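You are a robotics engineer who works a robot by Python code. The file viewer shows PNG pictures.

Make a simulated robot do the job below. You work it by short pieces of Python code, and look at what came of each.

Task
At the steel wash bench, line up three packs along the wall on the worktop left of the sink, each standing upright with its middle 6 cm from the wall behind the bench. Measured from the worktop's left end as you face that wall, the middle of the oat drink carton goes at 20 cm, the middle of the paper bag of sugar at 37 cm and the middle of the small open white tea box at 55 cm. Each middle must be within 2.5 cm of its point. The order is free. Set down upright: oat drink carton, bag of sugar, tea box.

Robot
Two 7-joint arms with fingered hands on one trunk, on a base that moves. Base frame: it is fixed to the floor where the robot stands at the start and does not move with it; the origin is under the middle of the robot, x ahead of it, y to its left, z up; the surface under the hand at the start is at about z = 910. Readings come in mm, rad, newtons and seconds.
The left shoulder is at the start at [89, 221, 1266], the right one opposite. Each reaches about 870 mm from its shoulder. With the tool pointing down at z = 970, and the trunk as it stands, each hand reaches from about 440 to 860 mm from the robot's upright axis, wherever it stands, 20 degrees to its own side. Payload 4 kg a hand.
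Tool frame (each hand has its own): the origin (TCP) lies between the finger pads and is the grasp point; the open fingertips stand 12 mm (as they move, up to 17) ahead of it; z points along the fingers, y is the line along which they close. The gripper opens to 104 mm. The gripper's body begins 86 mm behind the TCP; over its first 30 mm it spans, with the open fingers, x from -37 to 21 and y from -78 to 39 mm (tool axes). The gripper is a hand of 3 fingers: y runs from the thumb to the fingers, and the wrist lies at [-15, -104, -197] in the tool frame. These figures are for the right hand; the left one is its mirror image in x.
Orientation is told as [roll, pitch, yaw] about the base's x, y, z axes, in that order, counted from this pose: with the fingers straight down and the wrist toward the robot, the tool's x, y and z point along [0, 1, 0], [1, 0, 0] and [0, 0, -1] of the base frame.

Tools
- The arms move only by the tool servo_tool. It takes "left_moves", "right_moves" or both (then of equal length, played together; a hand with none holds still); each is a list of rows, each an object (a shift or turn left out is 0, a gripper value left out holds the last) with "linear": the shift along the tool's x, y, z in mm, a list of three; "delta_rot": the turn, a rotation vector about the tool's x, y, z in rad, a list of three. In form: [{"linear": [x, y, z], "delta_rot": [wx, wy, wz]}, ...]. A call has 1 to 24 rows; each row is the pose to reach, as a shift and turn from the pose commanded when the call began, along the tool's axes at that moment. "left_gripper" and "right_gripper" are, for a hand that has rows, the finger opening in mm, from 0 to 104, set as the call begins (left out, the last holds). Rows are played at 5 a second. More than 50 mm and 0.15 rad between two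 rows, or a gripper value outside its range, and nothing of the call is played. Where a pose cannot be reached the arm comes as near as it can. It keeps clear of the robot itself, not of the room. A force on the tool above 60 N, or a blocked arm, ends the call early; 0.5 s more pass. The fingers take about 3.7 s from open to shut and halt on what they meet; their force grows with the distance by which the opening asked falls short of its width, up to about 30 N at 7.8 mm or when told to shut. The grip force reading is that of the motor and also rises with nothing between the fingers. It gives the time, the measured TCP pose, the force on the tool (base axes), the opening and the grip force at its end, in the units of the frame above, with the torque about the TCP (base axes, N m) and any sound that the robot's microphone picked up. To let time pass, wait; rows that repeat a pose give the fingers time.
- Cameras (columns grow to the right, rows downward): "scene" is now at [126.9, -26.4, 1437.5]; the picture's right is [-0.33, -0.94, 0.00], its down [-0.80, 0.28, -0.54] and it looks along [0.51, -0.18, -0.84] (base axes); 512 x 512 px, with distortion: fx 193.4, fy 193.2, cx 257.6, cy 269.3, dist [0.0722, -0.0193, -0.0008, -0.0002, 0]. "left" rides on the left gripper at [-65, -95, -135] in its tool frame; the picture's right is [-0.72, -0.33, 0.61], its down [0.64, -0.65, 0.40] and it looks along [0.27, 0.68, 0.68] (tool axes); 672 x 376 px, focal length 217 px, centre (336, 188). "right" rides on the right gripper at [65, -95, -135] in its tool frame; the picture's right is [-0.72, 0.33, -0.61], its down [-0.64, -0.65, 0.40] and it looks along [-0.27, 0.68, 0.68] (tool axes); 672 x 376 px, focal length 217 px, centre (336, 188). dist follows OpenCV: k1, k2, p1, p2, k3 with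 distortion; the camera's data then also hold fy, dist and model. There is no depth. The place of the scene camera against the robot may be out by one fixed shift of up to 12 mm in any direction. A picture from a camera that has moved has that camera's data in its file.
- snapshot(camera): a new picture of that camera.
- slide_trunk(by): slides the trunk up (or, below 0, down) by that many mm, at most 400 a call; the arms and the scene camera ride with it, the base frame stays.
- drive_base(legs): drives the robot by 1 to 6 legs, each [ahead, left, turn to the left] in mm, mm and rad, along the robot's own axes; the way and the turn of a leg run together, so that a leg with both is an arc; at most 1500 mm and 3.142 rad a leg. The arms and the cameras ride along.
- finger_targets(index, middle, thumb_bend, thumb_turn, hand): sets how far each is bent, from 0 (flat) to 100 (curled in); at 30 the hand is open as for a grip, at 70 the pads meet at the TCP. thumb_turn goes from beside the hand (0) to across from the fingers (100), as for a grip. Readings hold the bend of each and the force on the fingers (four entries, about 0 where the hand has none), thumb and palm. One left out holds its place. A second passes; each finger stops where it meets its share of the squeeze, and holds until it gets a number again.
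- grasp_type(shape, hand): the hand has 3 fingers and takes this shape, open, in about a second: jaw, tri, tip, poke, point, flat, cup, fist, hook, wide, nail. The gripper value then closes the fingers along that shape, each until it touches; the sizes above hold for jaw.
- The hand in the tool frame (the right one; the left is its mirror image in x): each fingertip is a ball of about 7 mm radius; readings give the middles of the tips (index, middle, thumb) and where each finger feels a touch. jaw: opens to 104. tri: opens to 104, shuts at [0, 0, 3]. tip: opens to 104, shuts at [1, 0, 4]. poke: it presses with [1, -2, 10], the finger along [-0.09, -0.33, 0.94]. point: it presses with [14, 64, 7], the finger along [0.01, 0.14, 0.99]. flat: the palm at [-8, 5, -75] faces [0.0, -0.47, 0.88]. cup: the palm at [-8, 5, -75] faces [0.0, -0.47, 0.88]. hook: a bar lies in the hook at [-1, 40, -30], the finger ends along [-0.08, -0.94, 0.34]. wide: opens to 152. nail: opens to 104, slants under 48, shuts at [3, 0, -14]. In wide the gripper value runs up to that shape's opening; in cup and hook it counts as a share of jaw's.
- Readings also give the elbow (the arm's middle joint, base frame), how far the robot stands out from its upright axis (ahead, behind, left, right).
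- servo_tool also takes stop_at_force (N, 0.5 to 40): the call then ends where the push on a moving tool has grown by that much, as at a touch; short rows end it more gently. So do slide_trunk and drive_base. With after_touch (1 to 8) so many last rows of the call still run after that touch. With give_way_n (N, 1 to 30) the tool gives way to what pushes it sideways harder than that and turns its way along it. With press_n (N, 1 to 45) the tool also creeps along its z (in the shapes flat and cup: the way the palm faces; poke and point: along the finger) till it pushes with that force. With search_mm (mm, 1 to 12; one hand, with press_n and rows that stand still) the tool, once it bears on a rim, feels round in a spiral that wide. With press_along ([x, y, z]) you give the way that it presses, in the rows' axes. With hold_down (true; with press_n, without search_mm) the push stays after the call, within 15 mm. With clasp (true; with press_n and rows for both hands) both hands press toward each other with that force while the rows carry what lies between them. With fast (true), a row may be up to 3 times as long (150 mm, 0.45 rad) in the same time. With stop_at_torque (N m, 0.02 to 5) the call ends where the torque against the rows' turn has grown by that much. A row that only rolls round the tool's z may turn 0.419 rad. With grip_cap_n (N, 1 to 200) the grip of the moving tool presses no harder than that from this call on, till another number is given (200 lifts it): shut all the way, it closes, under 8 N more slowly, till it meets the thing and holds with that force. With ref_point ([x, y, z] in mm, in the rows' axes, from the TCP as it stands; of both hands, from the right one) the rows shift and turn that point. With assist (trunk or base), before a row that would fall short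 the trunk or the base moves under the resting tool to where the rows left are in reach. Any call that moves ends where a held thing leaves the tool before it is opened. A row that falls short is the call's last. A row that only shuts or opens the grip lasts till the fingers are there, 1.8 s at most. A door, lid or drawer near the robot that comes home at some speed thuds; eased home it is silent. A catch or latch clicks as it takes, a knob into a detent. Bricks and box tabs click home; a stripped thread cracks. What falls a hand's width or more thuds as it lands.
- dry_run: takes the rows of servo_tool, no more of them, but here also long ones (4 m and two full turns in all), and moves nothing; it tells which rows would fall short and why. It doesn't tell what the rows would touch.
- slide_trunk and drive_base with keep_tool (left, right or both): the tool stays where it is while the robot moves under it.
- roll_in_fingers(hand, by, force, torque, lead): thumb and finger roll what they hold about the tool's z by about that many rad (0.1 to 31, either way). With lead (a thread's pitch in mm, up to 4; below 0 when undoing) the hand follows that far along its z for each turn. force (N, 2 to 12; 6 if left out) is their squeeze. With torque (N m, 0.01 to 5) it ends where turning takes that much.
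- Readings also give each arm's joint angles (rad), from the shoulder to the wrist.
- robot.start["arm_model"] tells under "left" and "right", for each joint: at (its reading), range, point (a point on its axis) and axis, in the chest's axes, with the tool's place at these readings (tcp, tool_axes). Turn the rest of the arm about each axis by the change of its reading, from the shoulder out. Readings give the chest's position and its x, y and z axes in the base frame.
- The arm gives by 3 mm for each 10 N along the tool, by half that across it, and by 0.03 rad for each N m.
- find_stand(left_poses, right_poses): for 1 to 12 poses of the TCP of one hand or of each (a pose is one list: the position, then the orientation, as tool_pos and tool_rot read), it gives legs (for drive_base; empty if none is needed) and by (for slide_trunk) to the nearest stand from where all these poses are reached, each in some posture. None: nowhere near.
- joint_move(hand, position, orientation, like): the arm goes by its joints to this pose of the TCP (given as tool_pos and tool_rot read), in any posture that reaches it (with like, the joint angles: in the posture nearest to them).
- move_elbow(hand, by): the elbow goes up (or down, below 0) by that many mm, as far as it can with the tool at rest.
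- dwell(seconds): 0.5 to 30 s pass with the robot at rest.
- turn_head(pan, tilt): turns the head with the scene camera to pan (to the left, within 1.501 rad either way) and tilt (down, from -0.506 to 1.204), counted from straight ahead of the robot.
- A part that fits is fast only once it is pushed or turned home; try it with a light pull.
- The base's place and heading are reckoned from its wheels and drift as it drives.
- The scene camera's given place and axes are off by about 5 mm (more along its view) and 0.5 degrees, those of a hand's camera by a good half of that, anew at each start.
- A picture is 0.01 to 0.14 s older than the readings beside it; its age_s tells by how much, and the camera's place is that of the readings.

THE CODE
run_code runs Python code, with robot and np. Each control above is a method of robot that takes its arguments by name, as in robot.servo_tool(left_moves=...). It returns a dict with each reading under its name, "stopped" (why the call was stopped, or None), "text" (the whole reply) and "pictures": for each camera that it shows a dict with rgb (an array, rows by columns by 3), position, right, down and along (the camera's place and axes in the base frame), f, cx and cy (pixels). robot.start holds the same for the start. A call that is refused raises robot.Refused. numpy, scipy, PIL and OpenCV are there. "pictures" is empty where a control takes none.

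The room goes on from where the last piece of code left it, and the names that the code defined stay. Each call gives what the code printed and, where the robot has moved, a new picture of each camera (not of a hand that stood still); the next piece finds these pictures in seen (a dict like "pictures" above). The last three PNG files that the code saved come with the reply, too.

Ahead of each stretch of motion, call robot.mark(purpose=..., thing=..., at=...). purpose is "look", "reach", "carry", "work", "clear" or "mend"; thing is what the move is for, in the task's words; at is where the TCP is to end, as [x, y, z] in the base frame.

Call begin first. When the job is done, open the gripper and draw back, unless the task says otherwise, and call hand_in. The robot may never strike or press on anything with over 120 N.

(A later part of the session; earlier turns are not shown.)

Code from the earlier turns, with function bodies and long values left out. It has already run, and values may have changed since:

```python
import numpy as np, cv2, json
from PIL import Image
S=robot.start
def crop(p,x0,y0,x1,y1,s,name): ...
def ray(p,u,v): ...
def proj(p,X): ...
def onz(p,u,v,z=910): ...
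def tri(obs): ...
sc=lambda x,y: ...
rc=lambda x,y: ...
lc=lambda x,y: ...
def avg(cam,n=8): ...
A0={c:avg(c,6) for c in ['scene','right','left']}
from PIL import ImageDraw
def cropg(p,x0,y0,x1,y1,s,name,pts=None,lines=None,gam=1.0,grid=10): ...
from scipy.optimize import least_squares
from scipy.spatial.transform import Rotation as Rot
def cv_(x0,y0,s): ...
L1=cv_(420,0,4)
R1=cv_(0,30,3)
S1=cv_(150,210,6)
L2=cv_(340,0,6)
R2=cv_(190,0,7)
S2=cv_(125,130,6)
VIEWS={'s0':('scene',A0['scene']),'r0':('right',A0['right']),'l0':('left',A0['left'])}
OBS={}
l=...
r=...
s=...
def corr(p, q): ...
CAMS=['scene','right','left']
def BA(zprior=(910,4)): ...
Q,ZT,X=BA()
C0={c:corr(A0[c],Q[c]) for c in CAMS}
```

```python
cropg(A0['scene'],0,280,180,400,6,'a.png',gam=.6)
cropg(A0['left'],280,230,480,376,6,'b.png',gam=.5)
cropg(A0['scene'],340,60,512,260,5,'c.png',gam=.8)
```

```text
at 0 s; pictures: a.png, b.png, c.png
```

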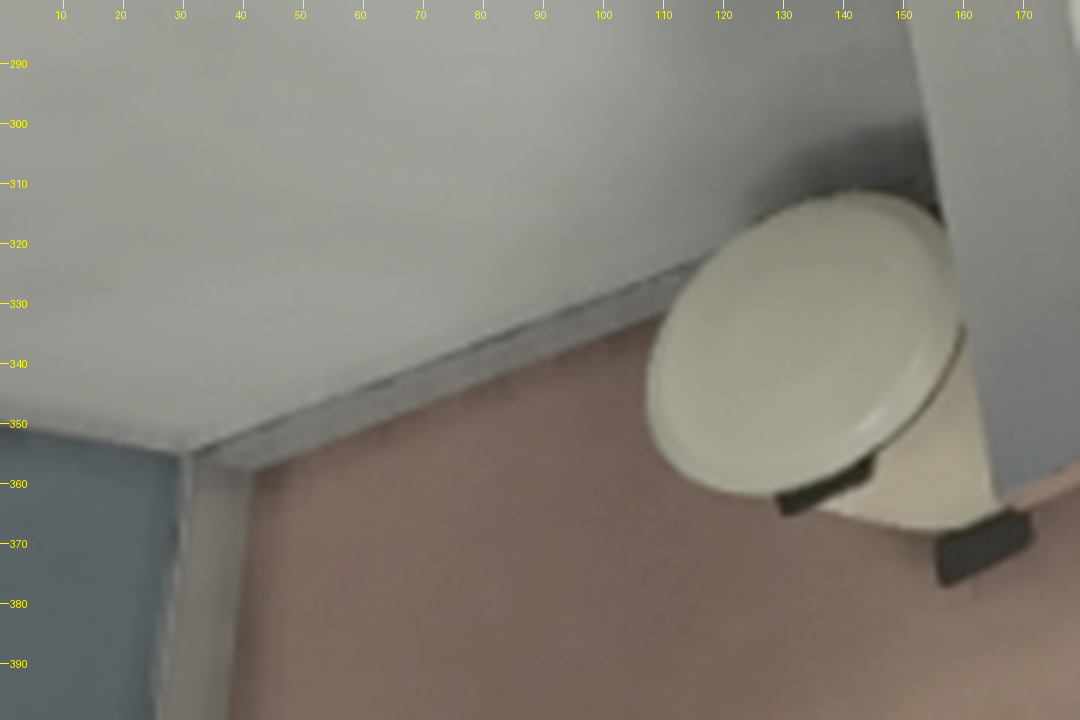

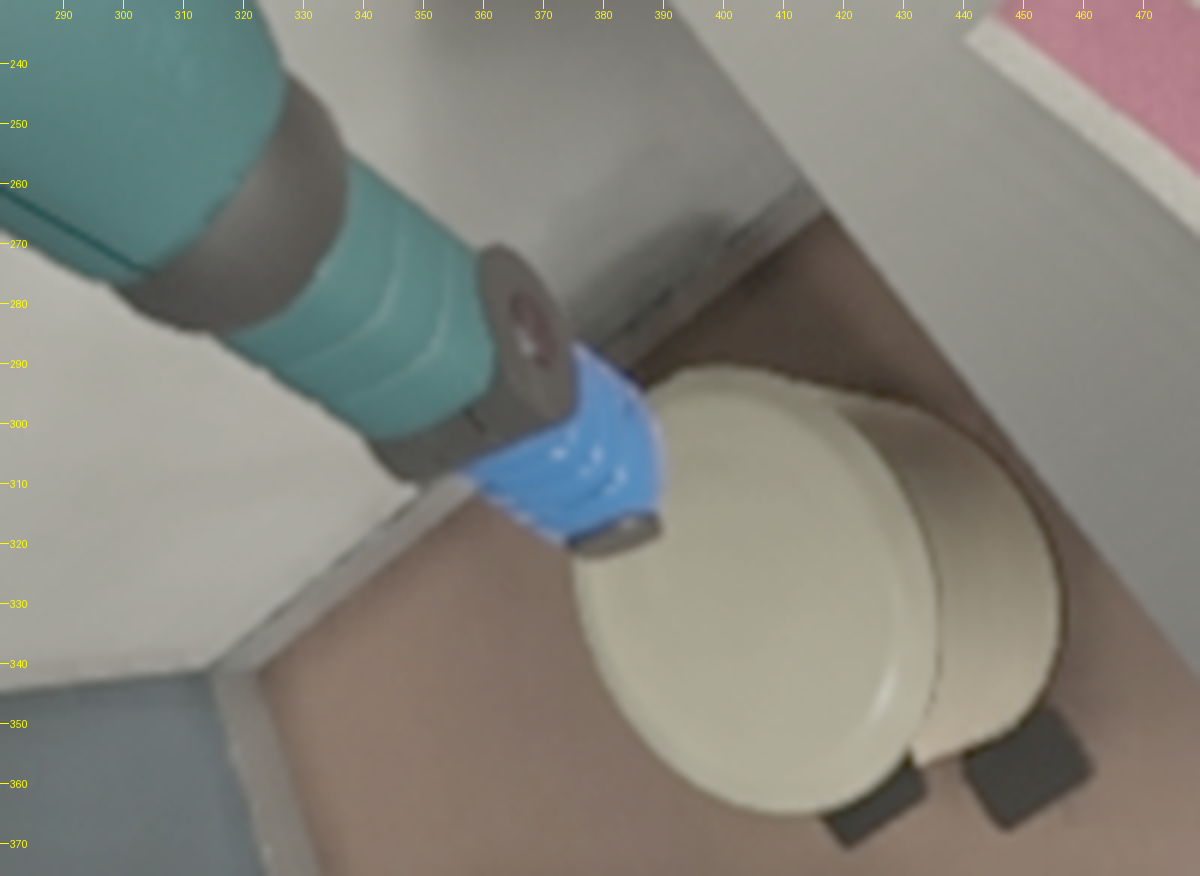

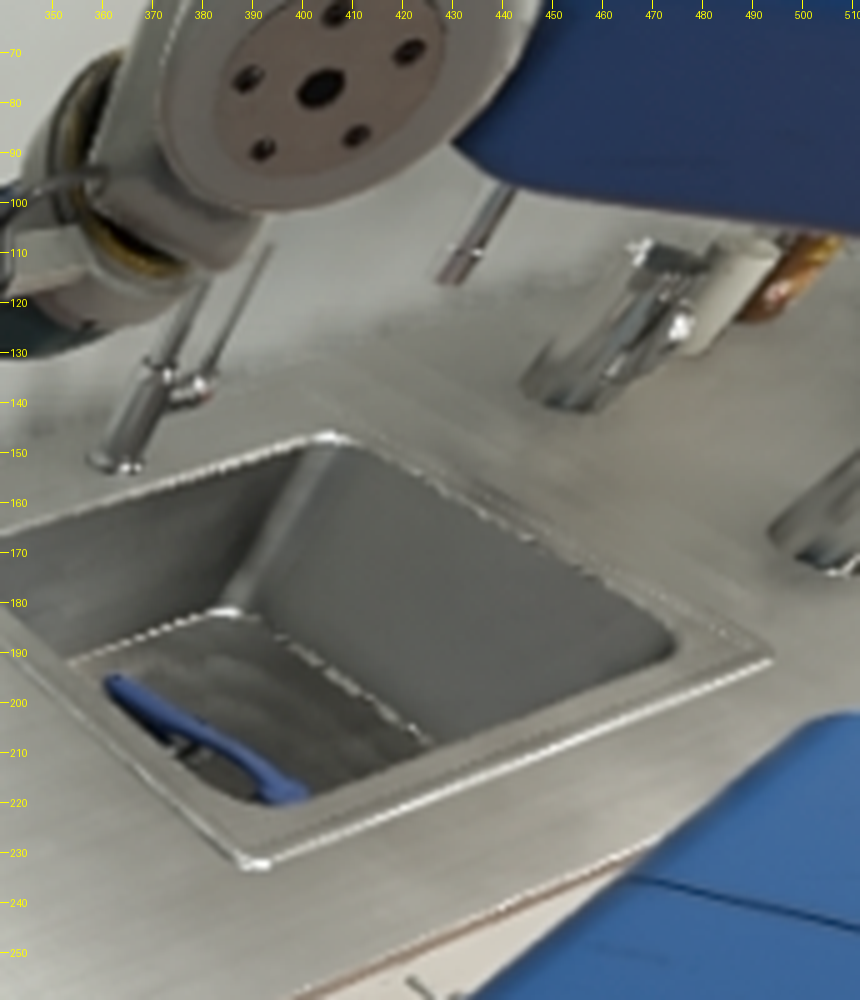

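```python
B=np.array([[877,191],[886,85],[892,34],[902,-74],[927,-364],[931,-388],[887,84],[919,-304],[931,-469]],float)
m,c=np.polyfit(B[:,1],B[:,0],1);TH=np.arctan(-m);print(np.degrees(TH))
N=np.array([np.cos(TH),np.sin(TH),0]);E=np.array([np.sin(TH),-np.cos(TH),0]);UP=np.array([0,0,1.])
Sa=cv_(0,280,6);La=cv_(280,230,6);Sb=cv_(340,60,5)
LE=np.array([onz(C0['left'],*La(1198,680),ZT),onz(C0['left'],*La(830,212),ZT),onz(C0['left'],*La(670,0),ZT),onz(C0['left'],*L2(120,1138),ZT),onz(C0['scene'],*Sa(998,500),ZT),onz(C0['scene'],*Sa(910,20),ZT),onz(C0['scene'],*S2(92,598),ZT)])
print(LE,LE@E)
O=N*np.mean(B@N[:2])+E*np.mean(LE@E);print('origin',O)
def tob(P): P=np.array(P,float);return np.array([(P-O)@E,-(P-O)@N,P[2]])
def frb(s,d,z): return O+E*s-N*d+UP*z
for a in [(252,472),(450,392),(660,315)]: print('skirt scene',tob(onz(C0['scene'],*Sa(*a),0)).round())
for a in [(259,672),(470,500),(640,358),(826,212)]: print('skirt left',tob(onz(C0['left'],*La(*a),0)).round())
print('skirt top corner',tob(tri([(C0['scene'],*Sa(185,457)),(C0['left'],*La(207,669))])[0]))
for k,a in {'tap':Sb(117,462),'sink fl':Sb(250,868),'sink bl':S2(1118,190)}.items(): print(k,tob(onz(C0['scene'],*a,ZT)).round())
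for k,v in X.items():
    if not k.startswith('cl'):print(k,tob(v).round(1))
for s_ in (200,370,550):print(frb(s_,60,ZT))
cropg(A0['right'],285,150,385,250,10,'a.png',gam=.7)
cropg(A0['scene'],205,140,315,220,10,'b.png',gam=.9)
```

```text
4.919617372464709
[[438.995 174.774 910.914]
 [574.013 187.948 910.914]
 [664.697 194.835 910.914]
 [812.595 208.731 910.914]
 [252.116 156.176 910.914]
 [488.543 178.637 910.914]
 [724.918 202.059 910.914]] [-136.482 -138.029 -137.114 -138.275 -133.979 -136.083 -139.147]
origin [875.926 212.918   0.   ]
skirt scene [-1009.     6.     0.]
skirt scene [-827.    2.    0.]
skirt scene [-619.    6.    0.]
skirt left [-995.    6.    0.]
skirt left [-664.    4.    0.]
skirt left [-417.   -0.    0.]
skirt left [-172.    3.    0.]
skirt top corner [-1038.071   -19.067    35.9  ]
tap [1050.   69.  911.]
sink fl [792. 526. 911.]
sink bl [786.  27. 911.]
c_tl [ 170.5   76.9 1104.6]
c_tn [ 215.5  149.8 1101.2]
c_tr [ 263.5  124.7 1103.5]
c_tf [ 218.7   49.6 1104.2]
c_tri [ 240.1  137.7 1075.6]
c_bn [213.9 149.2 911.2]
c_br [262.2 122.9 910.8]
c_bl [171.2  75.7 911.1]
c_cap [ 218.1   99.2 1115.8]
t_bl [473.1 210.2 910.6]
t_br [576.4 295.4 910.8]
t_sun [555.6 285.4 939.5]
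t_tfr [601.  256.5 997. ]
t_tfl [512.3 172.  991.4]
t_tnr [576.4 287.4 992. ]
t_tnl [480.8 211.3 992.2]
s_br [360.9 138.2 917.4]
s_bl [316.  114.9 916.4]
[833.299   8.509 910.914]
[ 847.878 -160.864  910.914]
[ 863.314 -340.201  910.914]
at 0 s; pictures: a.png, b.png
```

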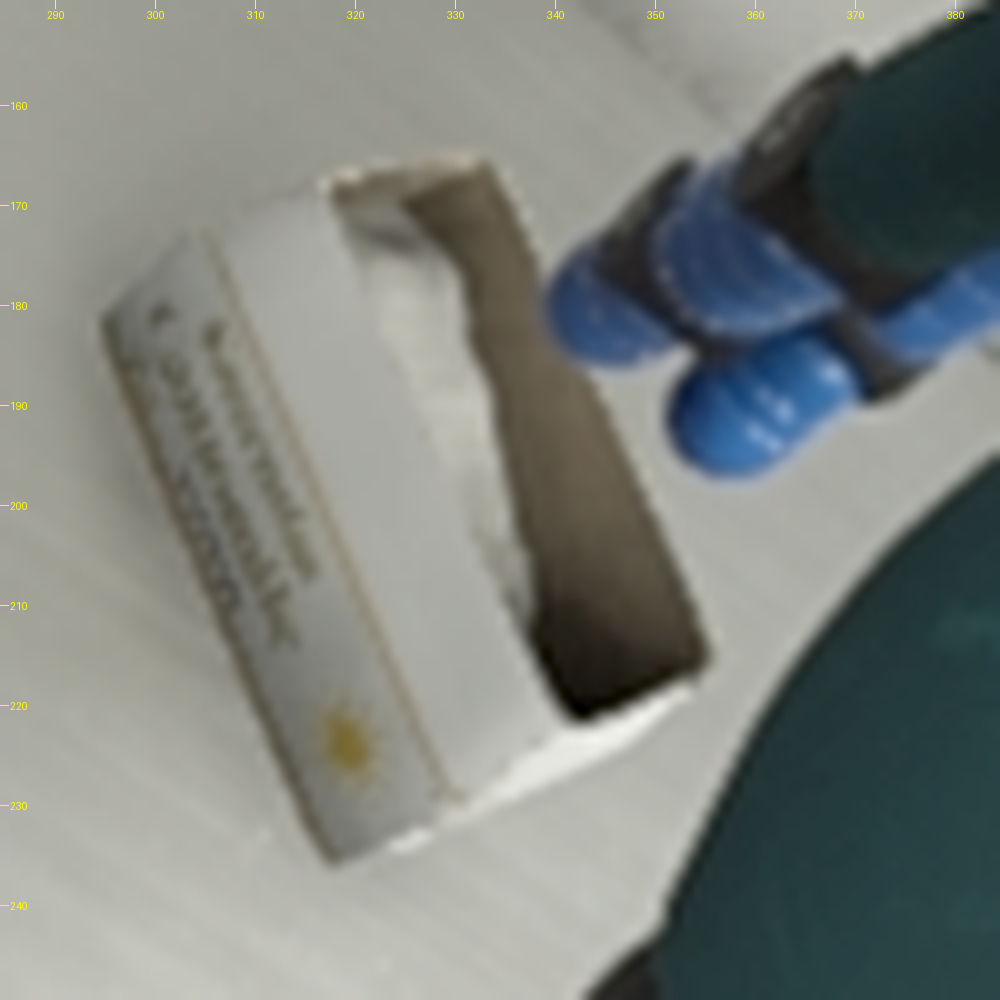

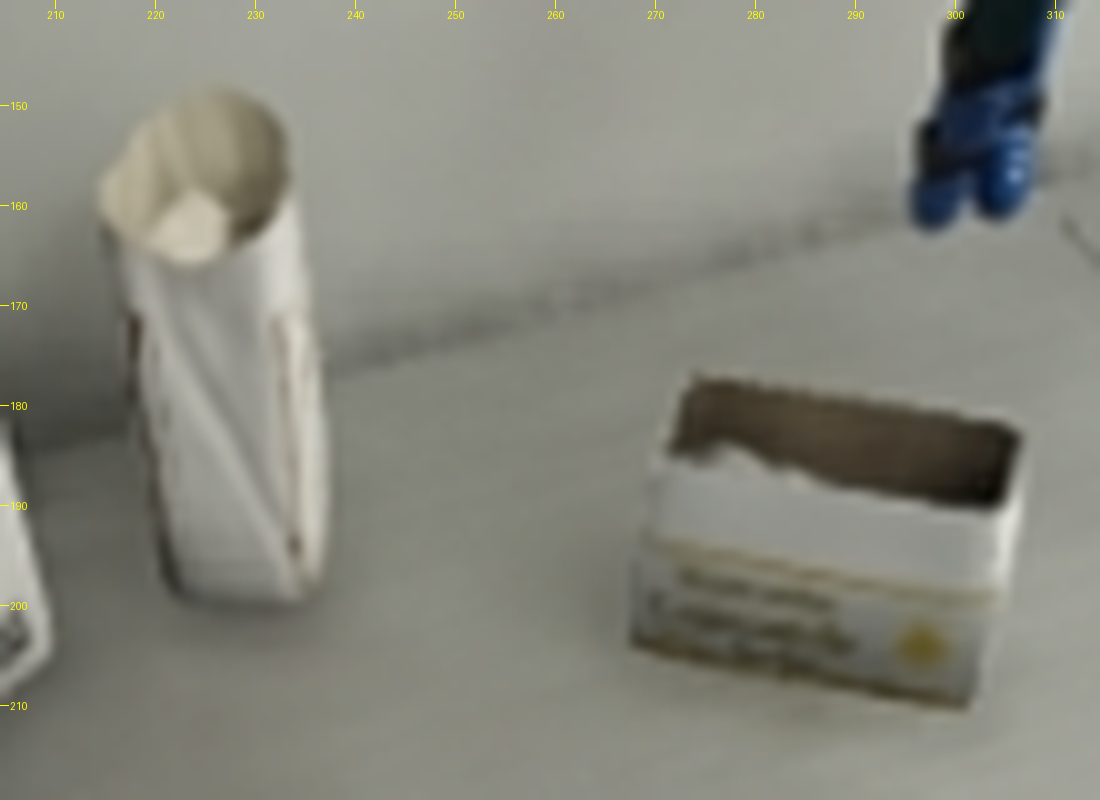

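```python
cropg(A0['scene'],160,290,370,420,5,'a.png',gam=.7)
R0=np.array([[0,1,0],[1,0,0],[0,0,-1.]]).T
def rpy2R(r): return Rot.from_euler('xyz',r).as_matrix()@R0
def R2rpy(R): return Rot.from_matrix(R@R0.T).as_euler('xyz')
def pose(p,R): return [float(v) for v in list(p)+list(R2rpy(R))]
d2r=np.radians
def top(yaw,tilt=0,roll=0): return Rot.from_euler('xyz',[d2r(roll),-d2r(tilt),d2r(yaw)]).as_matrix()@R0
for tilt in (0,8,15,22):
    r=robot.find_stand(right_poses=[pose([688,-346,965],top(-34.6,tilt)),pose(frb(550,58,965),top(4.9,tilt)),pose(frb(550,58,1030),top(4.9,tilt))])
    print(tilt,r['text'])
```

```text
0 legs: [[75.0, -375.0, 0.0], [0.0, 0.0, 1.571]]
by: 0.0
8 legs: [[0.0, -450.0, 0.0], [0.0, 0.0, 1.047]]
by: -100.0
15 legs: [[0.0, -450.0, 0.0], [0.0, 0.0, 1.047]]
by: 0.0
22 legs: [[0.0, -150.0, 0.0], [0.0, 0.0, 0.262]]
by: -100.0
at 0 s; pictures: scene, a.png
```

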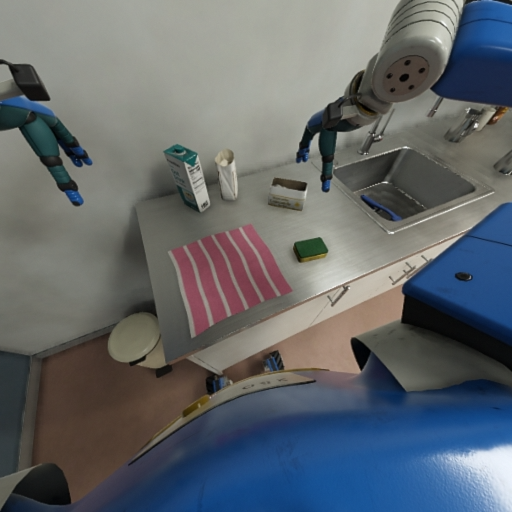

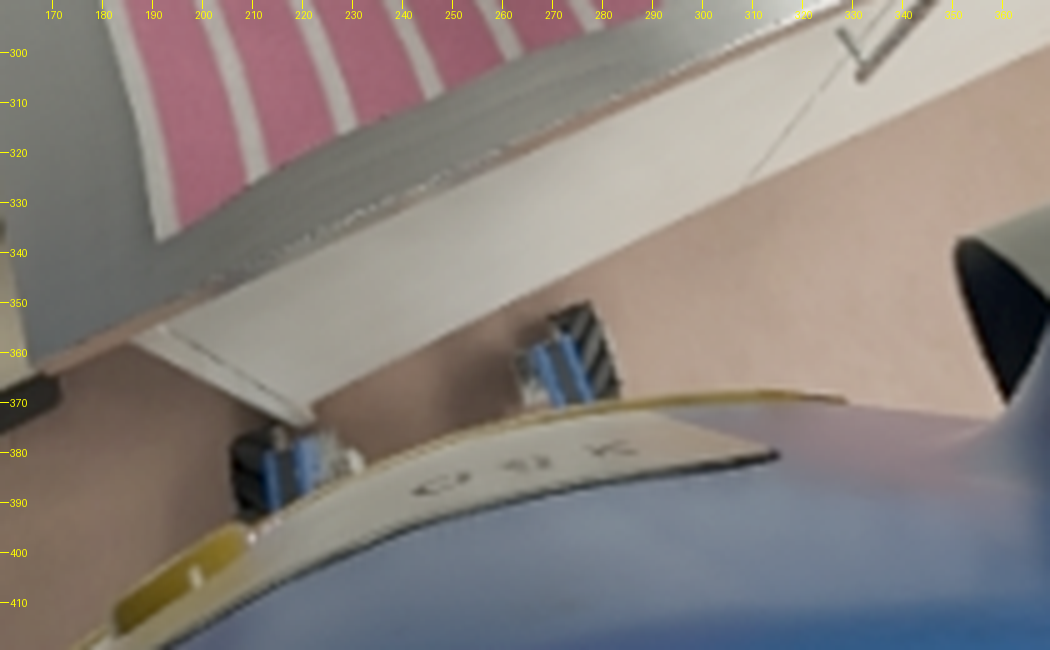

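```python
Sc=cv_(160,290,5)
for k,a in {'rwheel front outer':(590,302),'rwheel front inner':(548,318),'r outer':(622,395),'lwheel front outer':(232,440),'lwheel f in':(275,425),'l outer':(238,510),'door bottom left':(312,405),'door bottom mid':(748,185),'door bottom right':(1045,47)}.items():
    print(k,[(onz(C0['scene'],*Sc(*a),z).round()[:2],tob(onz(C0['scene'],*Sc(*a),z)).round()[:2]) for z in (50,100,150)])
for k,a in {'handle base':(842,32),'handle tip':(863,78)}.items():
    print(k,[(z,tob(onz(C0['scene'],*Sc(*a),z)).round()[:2]) for z in (550,600,650,700,750)])
AM=S['arm_model']
def fk(h,q):
    m=AM[h];R=np.eye(3);t=np.zeros(3);pts=[]
    for i in range(7):
        p=np.array(m['point'][i]);a=np.array(m['axis'][i]);a=a/np.linalg.norm(a)
        pts.append(R@p+t)
        Ri=Rot.from_rotvec(a*(q[i]-m['at'][i])).as_matrix()
        t=R@(p-Ri@p)+t;R=R@Ri
    return R@np.array(m['tcp'])+t,R@np.array(m['tool_axes']).T,np.array(pts)
for h in ('left','right'):
    m=AM[h];P=np.array(m['point']);Ax=np.array(m['axis'])
    print(h,[round(float(np.linalg.norm(P[i+1]-P[i]))) for i in range(6)],[round(float(abs((P[i+1]-P[i])@np.cross(Ax[i],Ax[i+1])))) for i in range(6)])
    T=np.array(m['tool_axes']);print(T@(P[5]-m['tcp']),T@(P[6]-m['tcp']),T@Ax[6])
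```

```text
rwheel front outer [(array([ 300., -233.]), array([395., 612.])), (array([ 294., -226.]), array([387., 618.])), (array([ 287., -218.]), array([379., 623.]))]
rwheel front inner [(array([ 300., -173.]), array([336., 607.])), (array([ 294., -168.]), array([330., 613.])), (array([ 287., -163.]), array([324., 619.]))]
r outer [(array([ 188., -230.]), array([382., 724.])), (array([ 185., -223.]), array([375., 725.])), (array([ 183., -215.]), array([367., 727.]))]
lwheel front outer [(array([302., 241.]), array([-78., 569.])), (array([295., 232.]), array([-68., 577.])), (array([289., 222.]), array([-59., 584.]))]
lwheel f in [(array([300., 189.]), array([-25., 576.])), (array([293., 181.]), array([-18., 583.])), (array([287., 173.]), array([-11., 590.]))]
l outer [(array([229., 247.]), array([-90., 641.])), (array([225., 237.]), array([-80., 646.])), (array([221., 227.]), array([-71., 651.]))]
door bottom left [(array([305., 141.]), array([ 23., 575.])), (array([299., 135.]), array([ 28., 582.])), (array([292., 129.]), array([ 34., 589.]))]
door bottom mid [(array([ 370., -502.]), array([669., 565.])), (array([ 361., -485.]), array([651., 573.])), (array([ 352., -468.]), array([634., 580.]))]
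door bottom right [(array([  416., -1020.]), array([1189.,  564.])), (array([ 405., -984.]), array([1152.,  572.])), (array([ 394., -948.]), array([1115.,  579.]))]
handle base [(550, array([656., 550.])), (600, array([629., 562.])), (650, array([601., 575.])), (700, array([574., 587.])), (750, array([547., 600.]))]
handle tip [(550, array([646., 597.])), (600, array([619., 607.])), (650, array([593., 617.])), (700, array([566., 627.])), (750, array([539., 637.]))]
left [70, 96, 226, 107, 218, 55] [21, 0, 30, 30, 0, 0]
[  15.112 -104.509 -197.276] [  15.031  -71.363 -153.359] [ 0.    -0.602 -0.799]
right [70, 96, 226, 107, 218, 55] [21, 0, 30, 30, 0, 0]
[ -15.092 -104.52  -197.249] [ -15.042  -71.369 -153.336] [0.    0.602 0.799]
at 0 s; pictures: none, as the robot has not moved
```

```python
cropg(A0['scene'],0,50,120,220,6,'a.png',gam=.7)
cropg(A0['scene'],280,40,420,200,6,'b.png',gam=.7)
cropg(A0['right'],270,110,672,376,3,'c.png',gam=.6,grid=20)
```

```text
at 0 s; pictures: a.png, b.png, c.png
```

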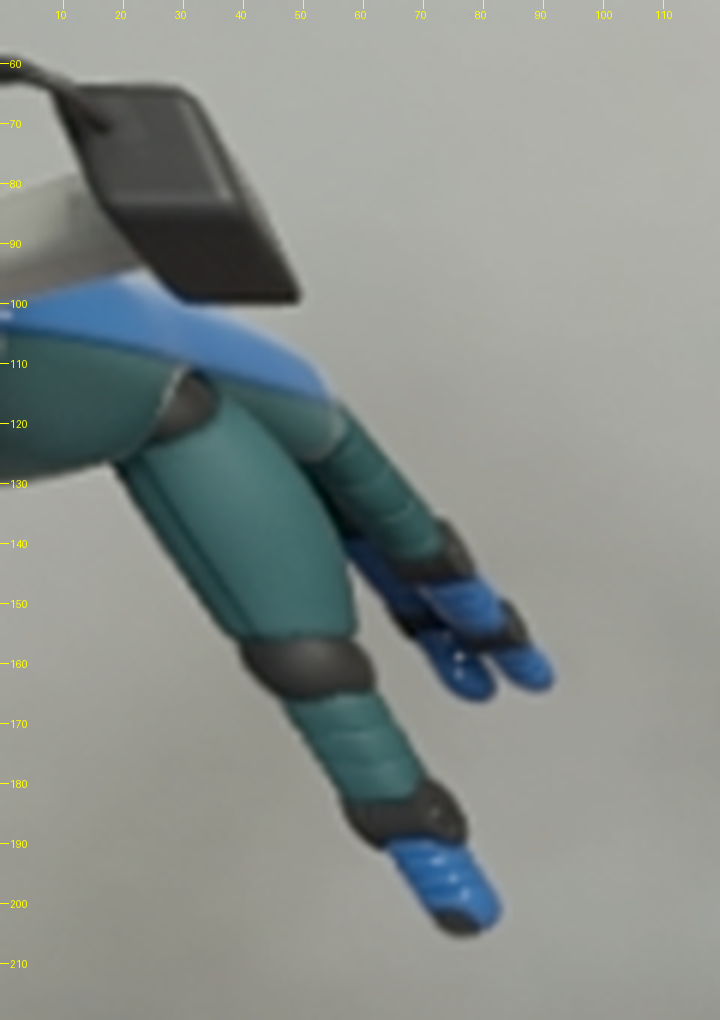

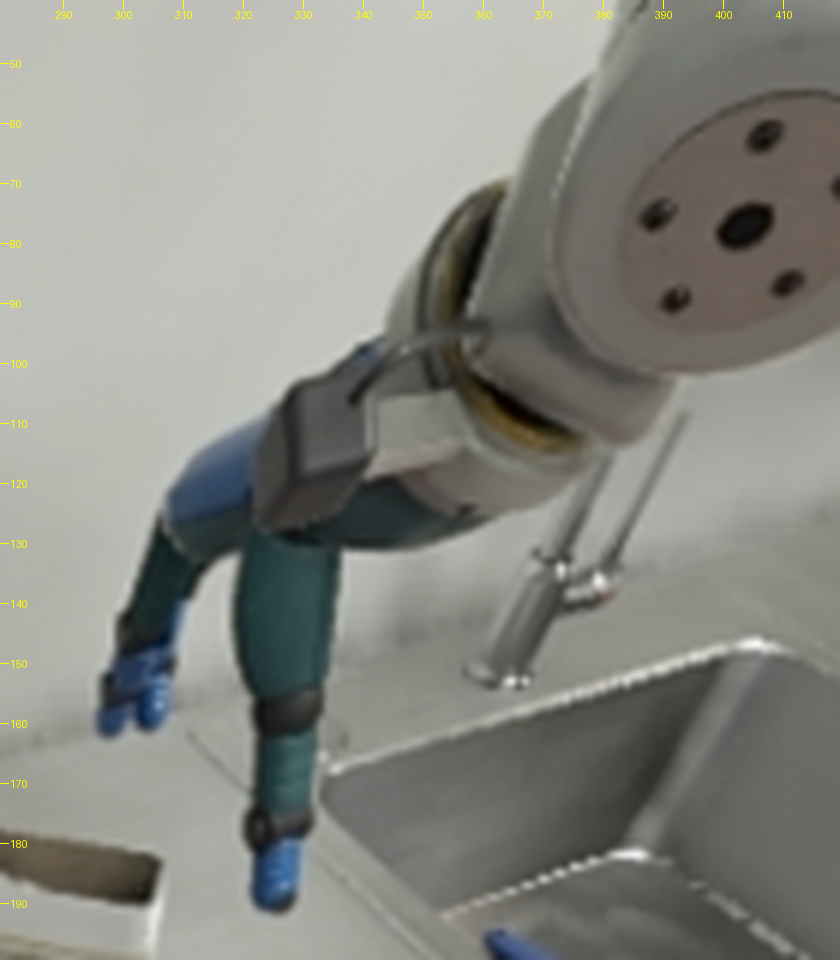

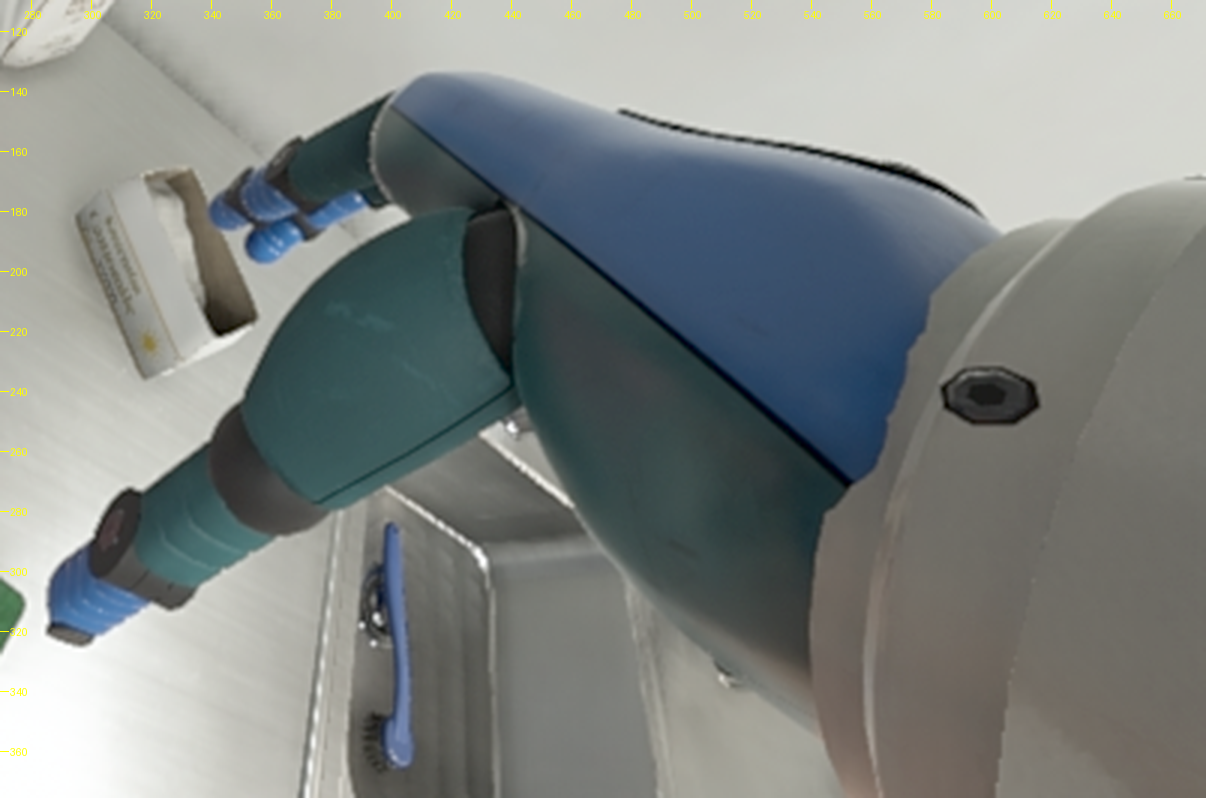

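```python
Ra=cv_(270,110,3);Sd=cv_(280,40,6)
pR=np.array(S['right_tool_pos']);RR=rpy2R(S['right_tool_rot'])
for k,(a,b) in {'i tip':((226,213),(112,722)),'i DIP':((245,195),(118,690)),'i PIP':((290,180),(140,642)),'i MCP':((420,135),(195,520)),'m tip':((266,243),(151,715)),'t tip':((75,612),(275,890)),'t IP':((140,550),(278,825)),'t MCP':((265,470),(287,712)),'t CMC':((490,290),(292,530))}.items():
    Xp,e=tri([(C0['right'],*Ra(*a)),(C0['scene'],*Sd(*b))]);print(k,(RR.T@(Xp-pR)).round(),e)
# sugar bag silhouettes -> visual hull
sil={'left':[L2(*p) for p in [(622,205),(650,150),(690,95),(740,68),(790,62),(840,92),(900,95),(922,125),(950,250),(968,500),(962,540),(880,585),(800,615),(775,608),(735,560),(690,460),(655,350),(635,270)]],
'right':[R2(*p) for p in [(668,470),(690,442),(730,440),(780,473),(840,478),(910,515),(937,560),(937,620),(890,690),(800,815),(745,880),(680,910),(610,928),(555,920),(505,865),(472,805),(480,770),(570,615),(625,550)]],
'scene':[cv_(205,140,10)(*p) for p in [(98,190),(135,130),(175,97),(230,88),(275,115),(290,160),(305,250),(328,400),(328,530),(318,590),(295,602),(185,598),(165,575),(130,360),(103,240)]]}
from matplotlib.path import Path
gs,gd=np.meshgrid(np.arange(290,430,1.),np.arange(0,170,1.))
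for z in (920,935,960,985,1010,1025,1040,1050,1060):
    P=O+gs.reshape(-1,1)*E-gd.reshape(-1,1)*N+UP*z
    ok=np.ones(len(P),bool)
    for c in sil: ok&=Path(sil[c]).contains_points(proj(C0[c],P))
    q=np.stack([gs.ravel()[ok],gd.ravel()[ok]],1).astype(np.float32)
    if len(q)>3: print(z,q.mean(0).round(),cv2.approxPolyDP(cv2.convexHull(q),2,True)[:,0].tolist())
print('label corner R',tob(tri([(C0['right'],*R2(722,697)),(C0['left'],*L2(935,238)),(C0['scene'],*cv_(205,140,10)(277,318))])[0]))
print('label corner L',tob(tri([(C0['right'],*R2(622,555)),(C0['left'],*L2(750,356)),(C0['scene'],*cv_(205,140,10)(135,318))])[0]))
for p in [(555,920),(610,928),(680,910),(745,880)]:print(tob(onz(C0['right'],*R2(*p),ZT+4)).round())
```

```text
i tip [ 7. 53. -2.] [0.3, 0.3]
i DIP [ 11.  46. -18.] [0.4, 0.4]
i PIP [ 10.  39. -38.] [0.6, 0.6]
i MCP [ 16.  10. -86.] [0.1, 0.1]
m tip [-13.  59.   2.] [1.1, 1.1]
t tip [  1. -65.  -5.] [0.4, 0.4]
t IP [  1. -55. -23.] [1.2, 1.2]
t MCP [  3. -45. -54.] [0.8, 0.8]
t CMC [  2. -21. -93.] [0.9, 0.9]
Traceback (most recent call last):
  File "code11", line 10, in <module>
    from matplotlib.path import Path
ModuleNotFoundError: No module named 'matplotlib'
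at 0 s; pictures: none, as the robot has not moved
```

```python
def inpoly(poly,uv):
    m=np.zeros((512*8,672*8),np.uint8);cv2.fillPoly(m,[np.round(np.array(poly)*8).astype(np.int32)],1)
    i=np.round(uv*8).astype(int);ok=(i[:,0]>=0)&(i[:,1]>=0)&(i[:,0]<m.shape[1])&(i[:,1]<m.shape[0]);o=np.zeros(len(uv),bool);o[ok]=m[i[ok,1],i[ok,0]]>0;return o
gs,gd=np.meshgrid(np.arange(290,430,1.),np.arange(0,170,1.))
for z in (920,935,960,985,1010,1025,1040,1050,1060):
    P=O+gs.reshape(-1,1)*E-gd.reshape(-1,1)*N+UP*z
    ok=np.ones(len(P),bool)
    for c in sil: ok&=inpoly(sil[c],proj(C0[c],P))
    q=np.stack([gs.ravel()[ok],gd.ravel()[ok]],1).astype(np.float32)
    if len(q)>3: print(z,q.mean(0).round(),cv2.approxPolyDP(cv2.convexHull(q),2,True)[:,0].astype(int).tolist())
print('label corner R',tob(tri([(C0['right'],*R2(722,697)),(C0['left'],*L2(935,238)),(C0['scene'],*cv_(205,140,10)(277,318))])[0]))
print('label corner L',tob(tri([(C0['right'],*R2(622,555)),(C0['left'],*L2(750,356)),(C0['scene'],*cv_(205,140,10)(135,318))])[0]))
for p in [(555,920),(610,928),(680,910),(745,880)]:print(tob(onz(C0['right'],*R2(*p),ZT+4)).round())
def ortho(p,z,s0,s1,d0,d1,k=3,gam=.8):
    gs,gd=np.meshgrid(np.arange(s0,s1,1/k),np.arange(d0,d1,1/k))
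    P=O+gs.reshape(-1,1)*E-gd.reshape(-1,1)*N+UP*z
    uv=proj(p,P).astype(np.float32);uv[(P-p['position'])@p['along']<10]=-10
    uv=uv.reshape(gs.shape+(2,))
    a=cv2.remap((255*(p['rgb']/255.)**gam).astype(np.uint8),uv[...,0],uv[...,1],cv2.INTER_CUBIC)
    im=Image.fromarray(a);d=ImageDraw.Draw(im)
    for s_ in range((s0//20+1)*20,s1,20):
        d.text(((s_-s0)*k-8,2),str(s_),fill='yellow')
        for d_ in range((d0//20+1)*20,d1,20):
            d.ellipse([(s_-s0)*k-1,(d_-d0)*k-1,(s_-s0)*k+1,(d_-d0)*k+1],fill='red')
    for d_ in range((d0//20+1)*20,d1,20):d.text((2,(d_-d0)*k-5),str(d_),fill='yellow')
    return np.array(im)
Image.fromarray(np.vstack([np.hstack([ortho(C0[c],z,290,420,30,160) for c in CAMS]) for z in (1035,1045,1055)])).save('a.png')
```

```text
920 [363.  72.] [[402, 0], [401, 57], [390, 91], [371, 131], [359, 141], [347, 138], [316, 119], [314, 107], [322, 85], [370, 2]]
935 [361.  77.] [[401, 0], [401, 59], [398, 74], [378, 125], [357, 146], [345, 152], [320, 139], [313, 115], [319, 86], [370, 2]]
960 [359.  83.] [[400, 0], [400, 71], [381, 124], [343, 162], [331, 169], [325, 165], [313, 115], [321, 79], [370, 2]]
985 [359.  84.] [[399, 0], [400, 63], [385, 120], [337, 169], [323, 169], [314, 119], [323, 74], [373, 0]]
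1010 [358.  85.] [[397, 0], [398, 69], [383, 123], [338, 169], [323, 169], [315, 118], [322, 75], [375, 0]]
1025 [358.  87.] [[392, 3], [397, 15], [398, 66], [382, 123], [340, 168], [323, 169], [316, 108], [321, 77], [367, 13]]
1040 [356.  93.] [[388, 21], [396, 42], [396, 69], [382, 120], [339, 169], [324, 169], [316, 110], [321, 78], [354, 33], [375, 23]]
1050 [354.  98.] [[385, 33], [395, 58], [395, 65], [381, 121], [340, 169], [325, 169], [315, 107], [322, 78], [345, 46], [365, 37]]
1060 [351. 106.] [[377, 48], [385, 55], [388, 69], [378, 120], [339, 169], [326, 169], [317, 116], [318, 96], [350, 57], [361, 50]]
label corner R [ 362.632  141.346 1032.4  ]
label corner L [ 318.334  120.771 1031.4  ]
[360. 137. 915.]
[374. 123. 915.]
[389.  93. 915.]
[401.  57. 915.]
at 0 s; pictures: a.png
```

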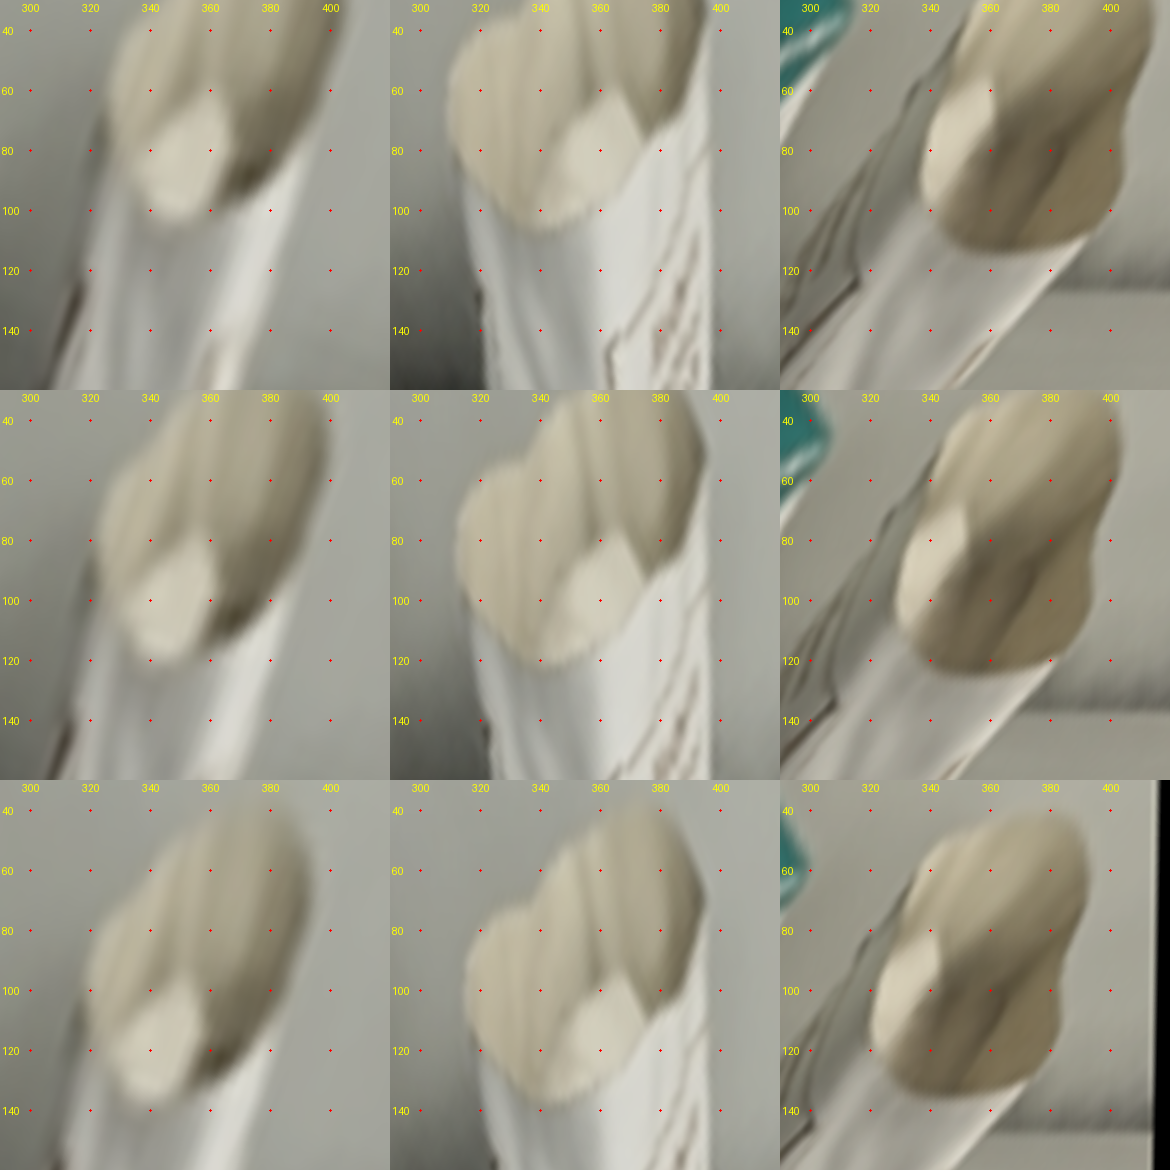

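```python
YW=np.degrees(TH)
KP={'s_pick':(frb(357,89,1038),top(67.6)),'s_place':(frb(370,60,1038),top(YW)),
'c_pick':(frb(217,100,1084),top(-53.5)),'c_place':(frb(200,58,1084),top(YW)),
't_pick':(frb(541,233,972),top(-34.6)),'t_place':(frb(550,58,972),top(YW))}
PS=[pose(p,R) for p,R in KP.values()]+[pose(p+UP*65,R) for p,R in KP.values()]
print(robot.find_stand(right_poses=PS)['text'])
def ik(h,p,R,q0,base,zc=1253,it=60,center=0.02):
    Rb=Rot.from_euler('z',base[2]).as_matrix();pc=Rb.T@(p-np.array([base[0],base[1],zc]))-np.array([3.6,0,0]);Rc=Rb.T@R
    rg=np.array(AM[h]['range']);q0=np.array(q0,float)
    def f(q):
        a,b,_=fk(h,q);return np.r_[(a-pc),200*Rot.from_matrix(b@Rc.T).as_rotvec(),1.0*(q-q0),center*10*(q-rg.mean(1))/(rg[:,1]-rg[:,0])*4]
    r=least_squares(f,np.clip(q0,rg[:,0]+.031,rg[:,1]-.031),bounds=(rg[:,0]+.03,rg[:,1]-.03),max_nfev=it)
    el=Rb@fk(h,r.x)[2][3]+np.array([base[0],base[1],zc])
    return r.x,np.linalg.norm(r.fun[:6]),el
from scipy.spatial.transform import Slerp
def sim(base):
    Rb=Rot.from_euler('z',base[2]).as_matrix()
    p=Rb@pR+np.array([base[0],base[1],0]);R=Rb@RR;q=AM['right']['at']
    for k,(p2,R2_) in KP.items():
        sl=Slerp([0,1],Rot.from_matrix([R,R2_]));em=0
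        for t in np.linspace(0,1,9)[1:]:
            q,e,el=ik('right',p+(p2-p)*t,sl(t).as_matrix(),q,base);em=max(em,e)
        print(k,q.round(2),round(em,1),el.round());p,R=p2,R2_
for b in ([-45,-200,d2r(65)],[-35,-150,d2r(70)],[-65,-150,d2r(55)]):
    print(b);sim(b)
```

```text
legs: [[75.0, -375.0, 0.0], [0.0, 0.0, 1.571]]
by: 0.0
[-45, -200, np.float64(1.1344640137963142)]
s_pick [ 0.54  1.82 -1.2   0.91  2.83 -0.9  -1.18] 0.1 [ 488. -327. 1319.]
s_place [ 0.52  1.9  -1.09  1.25  1.6  -0.66  0.83] 0.0 [ 479. -336. 1343.]
c_pick [ 1.03  1.35 -0.93  0.96  0.94 -1.79  1.81] 0.0 [ 511. -185. 1270.]
c_place [ 0.78  1.52 -0.74  1.1   1.11 -1.16  0.92] 0.0 [ 511. -252. 1275.]
t_pick [ 0.26  2.26 -1.42  1.9   1.07 -0.57  2.19] 0.0 [ 421. -360. 1434.]
t_place [ 0.38  1.87 -1.53  0.97  2.83 -0.35 -0.25] 0.0 [ 479. -348. 1323.]
[-35, -150, np.float64(1.2217304763960306)]
s_pick [ 1.82  2.09 -2.54  0.97  2.83 -0.9  -1.31] 7.9 [ 477. -292. 1337.]
s_place [ 1.02  2.09 -1.81  1.31  1.8  -0.49  0.66] 1.1 [ 470. -286. 1373.]
c_pick [ 1.08  1.72 -1.33  1.23  1.27 -1.62  1.94] 0.0 [ 515. -183. 1329.]
c_place [ 0.86  1.89 -1.23  1.3   1.43 -0.89  1.  ] 0.0 [ 500. -231. 1349.]
t_pick [ 0.62  2.35 -1.95  1.86  0.95 -0.44  2.17] 0.0 [ 414. -316. 1435.]
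t_place [-0.07  1.87 -1.5   0.88  0.59  0.46  2.25] 0.0 [ 494. -272. 1320.]
[-65, -150, np.float64(0.9599310885968813)]
s_pick [ 0.84  1.54 -1.15  0.62  2.49 -1.09 -1.15] 0.0 [ 473. -298. 1273.]
s_place [ 0.89  1.68 -1.25  1.08  1.53 -0.76  0.67] 0.0 [ 461. -325. 1306.]
c_pick [ 1.25  1.16 -1.14  0.79  0.96 -1.7   1.73] 0.0 [ 483. -158. 1276.]
c_place [ 1.04  1.33 -0.91  0.95  1.09 -1.14  0.8 ] 0.0 [ 486. -226. 1267.]
t_pick [ 0.34  2.13 -1.28  1.78  1.14 -0.68  1.95] 0.0 [ 389. -391. 1401.]
t_place [ 0.36  1.61 -0.97  0.68  2.16 -0.6  -0.07] 0.0 [ 451. -355. 1257.]
at 0 s; pictures: scene
```

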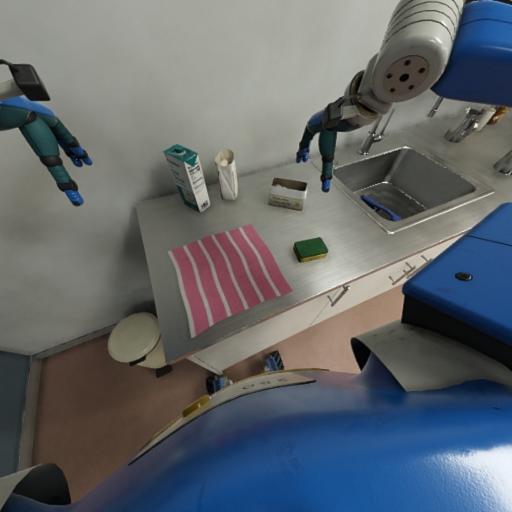

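```python
robot.mark(purpose="look",thing="floor beside the bench and the three packs",at=[float(v) for v in pR])
r=robot.turn_head(pan=-1.15,tilt=1.0)
print(r['text'])
```

```text
t: 1.5
left_tool_pos: [533.4, 160.7, 1210.0]
left_tool_rot: [0.001, 0.003, 0.001]
left_wrist_force: [-0.1, -0.2, -0.7]
left_moment: [-0.01, 0.02, 0.01]
left_finger_gap: 103.5
left_finger_force: 0.1
left_shape: jaw
left_bend: [30.0, 30.0, 30.0, 97.0]
left_finger forces: [0.1, 0.0, 0.0, 0.1, 0.0, 0.0]
left_fingertips: [[-6.5, 58.4, 3.4], [10.9, 58.8, 4.8], [0.0, -59.2, 2.0]]
left_joint angles: [1.161, 1.045, -0.559, 2.105, 1.138, -1.805, 1.073]
left_elbow: [325.1, 440.7, 1254.3]
right_tool_pos: [481.6, -282.3, 1169.6]
right_tool_rot: [0.002, 0.001, 0.001]
right_wrist_force: [-0.4, 0.9, -0.4]
right_moment: [-0.02, 0.02, -0.03]
right_finger_gap: 103.4
right_finger_force: 0.0
right_shape: jaw
right_bend: [30.0, 30.0, 30.0, 97.0]
right_finger forces: [0.0, 0.0, 0.0, 0.1, 0.1, 0.0]
right_fingertips: [[6.3, 57.8, 2.7], [-10.9, 58.9, 4.1], [0.1, -59.1, 1.8]]
right_joint angles: [1.204, 1.77, -0.92, 2.313, 1.412, -1.178, 0.981]
right_elbow: [148.9, -522.7, 1357.5]
trunk travel left (down, up): [-669.0, 271.0]
robot x, y, heading: [-1.0, 1.3, -0.001]
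stands out: [609.0, 306.0, 515.0, 600.0]
chest position: [2.6, -1.2, 1253.0]
chest axes: [[1.0, 0.0, -0.0022], [0.0, 1.0, 0.0006], [0.0022, -0.0006, 1.0]]
head pan, tilt: [-1.148, 1.002]
at 2 s; pictures: scene
```

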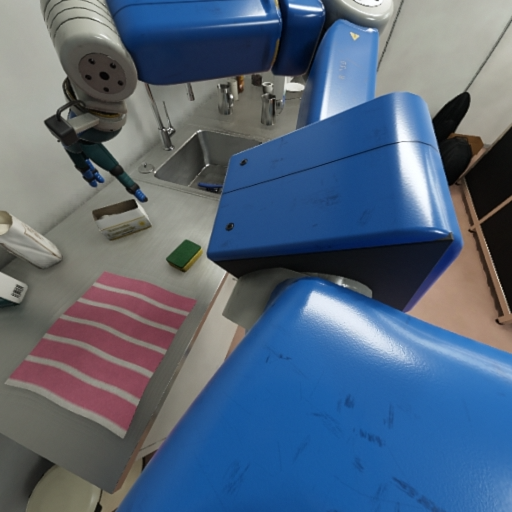

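```python
A1=avg('scene',4);C1=corr(A1,Q['scene']);print(A1['position'])
cropg(A1,400,60,512,360,4,'a.png',gam=.55,grid=20)
for uv in [(499,323),(480,260),(462,185),(452,185),(450,300),(505,350)]:print(uv,onz(C1,*uv,0).round())
print(tob(onz(C1,103,272,ZT)),tob(X['cl0']))
def legpath(legs,st=(0,0,0)):
    x,y,h=st;out=[]
    for a,l,t in legs:
        for i in range(50):
            hm=h+t/100;x+=(a*np.cos(hm)-l*np.sin(hm))/50;y+=(a*np.sin(hm)+l*np.cos(hm))/50;h+=t/50;out.append((x,y,h))
    return np.array(out)
def mkleg(a,b):
    t=b[2]-a[2];hm=a[2]+t/2;dx,dy=b[0]-a[0],b[1]-a[1];k=1/np.sinc(t/2/np.pi)
    return [k*(dx*np.cos(hm)+dy*np.sin(hm)),k*(-dx*np.sin(hm)+dy*np.cos(hm)),t]
for mid in [(-85,-70,d2r(30)),(-88,-85,d2r(35))]:
    legs=[mkleg((0,0,0),mid),mkleg(mid,(-50,-200,d2r(66)))];pp=legpath(legs);print(np.round(legs,3))
    for x,y,h in pp[9::10]:
        Rb=Rot.from_euler('z',h).as_matrix()
        cs=[Rb@np.array(c)+[x,y,0] for c in [(303,-235,0),(303,235,0),(-306,-235,0),(-306,235,0)]]
        print(round(x),round(y),round(np.degrees(h)),tob(cs[0])[:2].round(),tob(cs[1])[:2].round(),cs[2][:2].round(),cs[3][:2].round())
```

```text
[  85.2  -72.  1437.5]
(499, 323) [-1299. -1185.     0.]
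(480, 260) [-1247. -1758.     0.]
(462, 185) [-1184. -2850.     0.]
(452, 185) [-1087. -2810.     0.]
(450, 300) [-1007. -1243.     0.]
(505, 350) [-1304.  -989.     0.]
[357.904 272.256 910.914] [369.391 279.846 912.36 ]
[[-101.375  -46.14     0.524]
 [ -74.407 -114.877    0.628]]
-20 -10 6 [375. 604.] [-95. 613.] [-300. -276.] [-349.  191.]
-38 -23 12 [352. 601.] [-114.  659.] [-289. -316.] [-387.  144.]
-56 -37 18 [329. 601.] [-129.  707.] [-274. -355.] [-419.   92.]
-71 -53 24 [306. 603.] [-138.  757.] [-255. -392.] [-446.   38.]
-85 -70 30 [284. 608.] [-142.  807.] [-233. -427.] [-468.  -19.]
-85 -97 37 [264. 602.] [-134.  853.] [-186. -470.] [-471.  -95.]
-81 -124 44 [243. 599.] [-120.  898.] [-135. -506.] [-464. -171.]
-74 -151 52 [222. 599.] [-101.  941.] [ -80. -537.] [-448. -245.]
-63 -176 59 [201. 601.] [-76. 981.] [ -21. -560.] [-423. -316.]
-50 -200 66 [180. 606.] [ -47. 1017.] [  40. -575.] [-389. -384.]
[[-111.208  -55.462    0.611]
 [ -65.36  -103.731    0.541]]
-22 -12 7 [371. 602.] [-98. 619.] [-297. -283.] [-354.  184.]
-41 -27 14 [345. 598.] [-119.  672.] [-281. -329.] [-395.  127.]
-59 -45 21 [318. 598.] [-133.  728.] [-261. -374.] [-429.   65.]
-75 -64 28 [292. 600.] [-141.  784.] [-235. -415.] [-455.   -0.]
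-88 -85 35 [266. 606.] [-141.  842.] [-204. -453.] [-473.  -68.]
-85 -109 41 [249. 602.] [-130.  880.] [-161. -488.] [-471. -134.]
-80 -133 47 [232. 600.] [-115.  918.] [-114. -518.] [-460. -200.]
-73 -157 54 [214. 600.] [-96. 953.] [ -65. -542.] [-443. -263.]
-63 -179 60 [197. 602.] [-73. 986.] [ -13. -562.] [-420. -325.]
-50 -200 66 [180. 606.] [ -47. 1017.] [  40. -575.] [-389. -384.]
at 2 s; pictures: a.png
```

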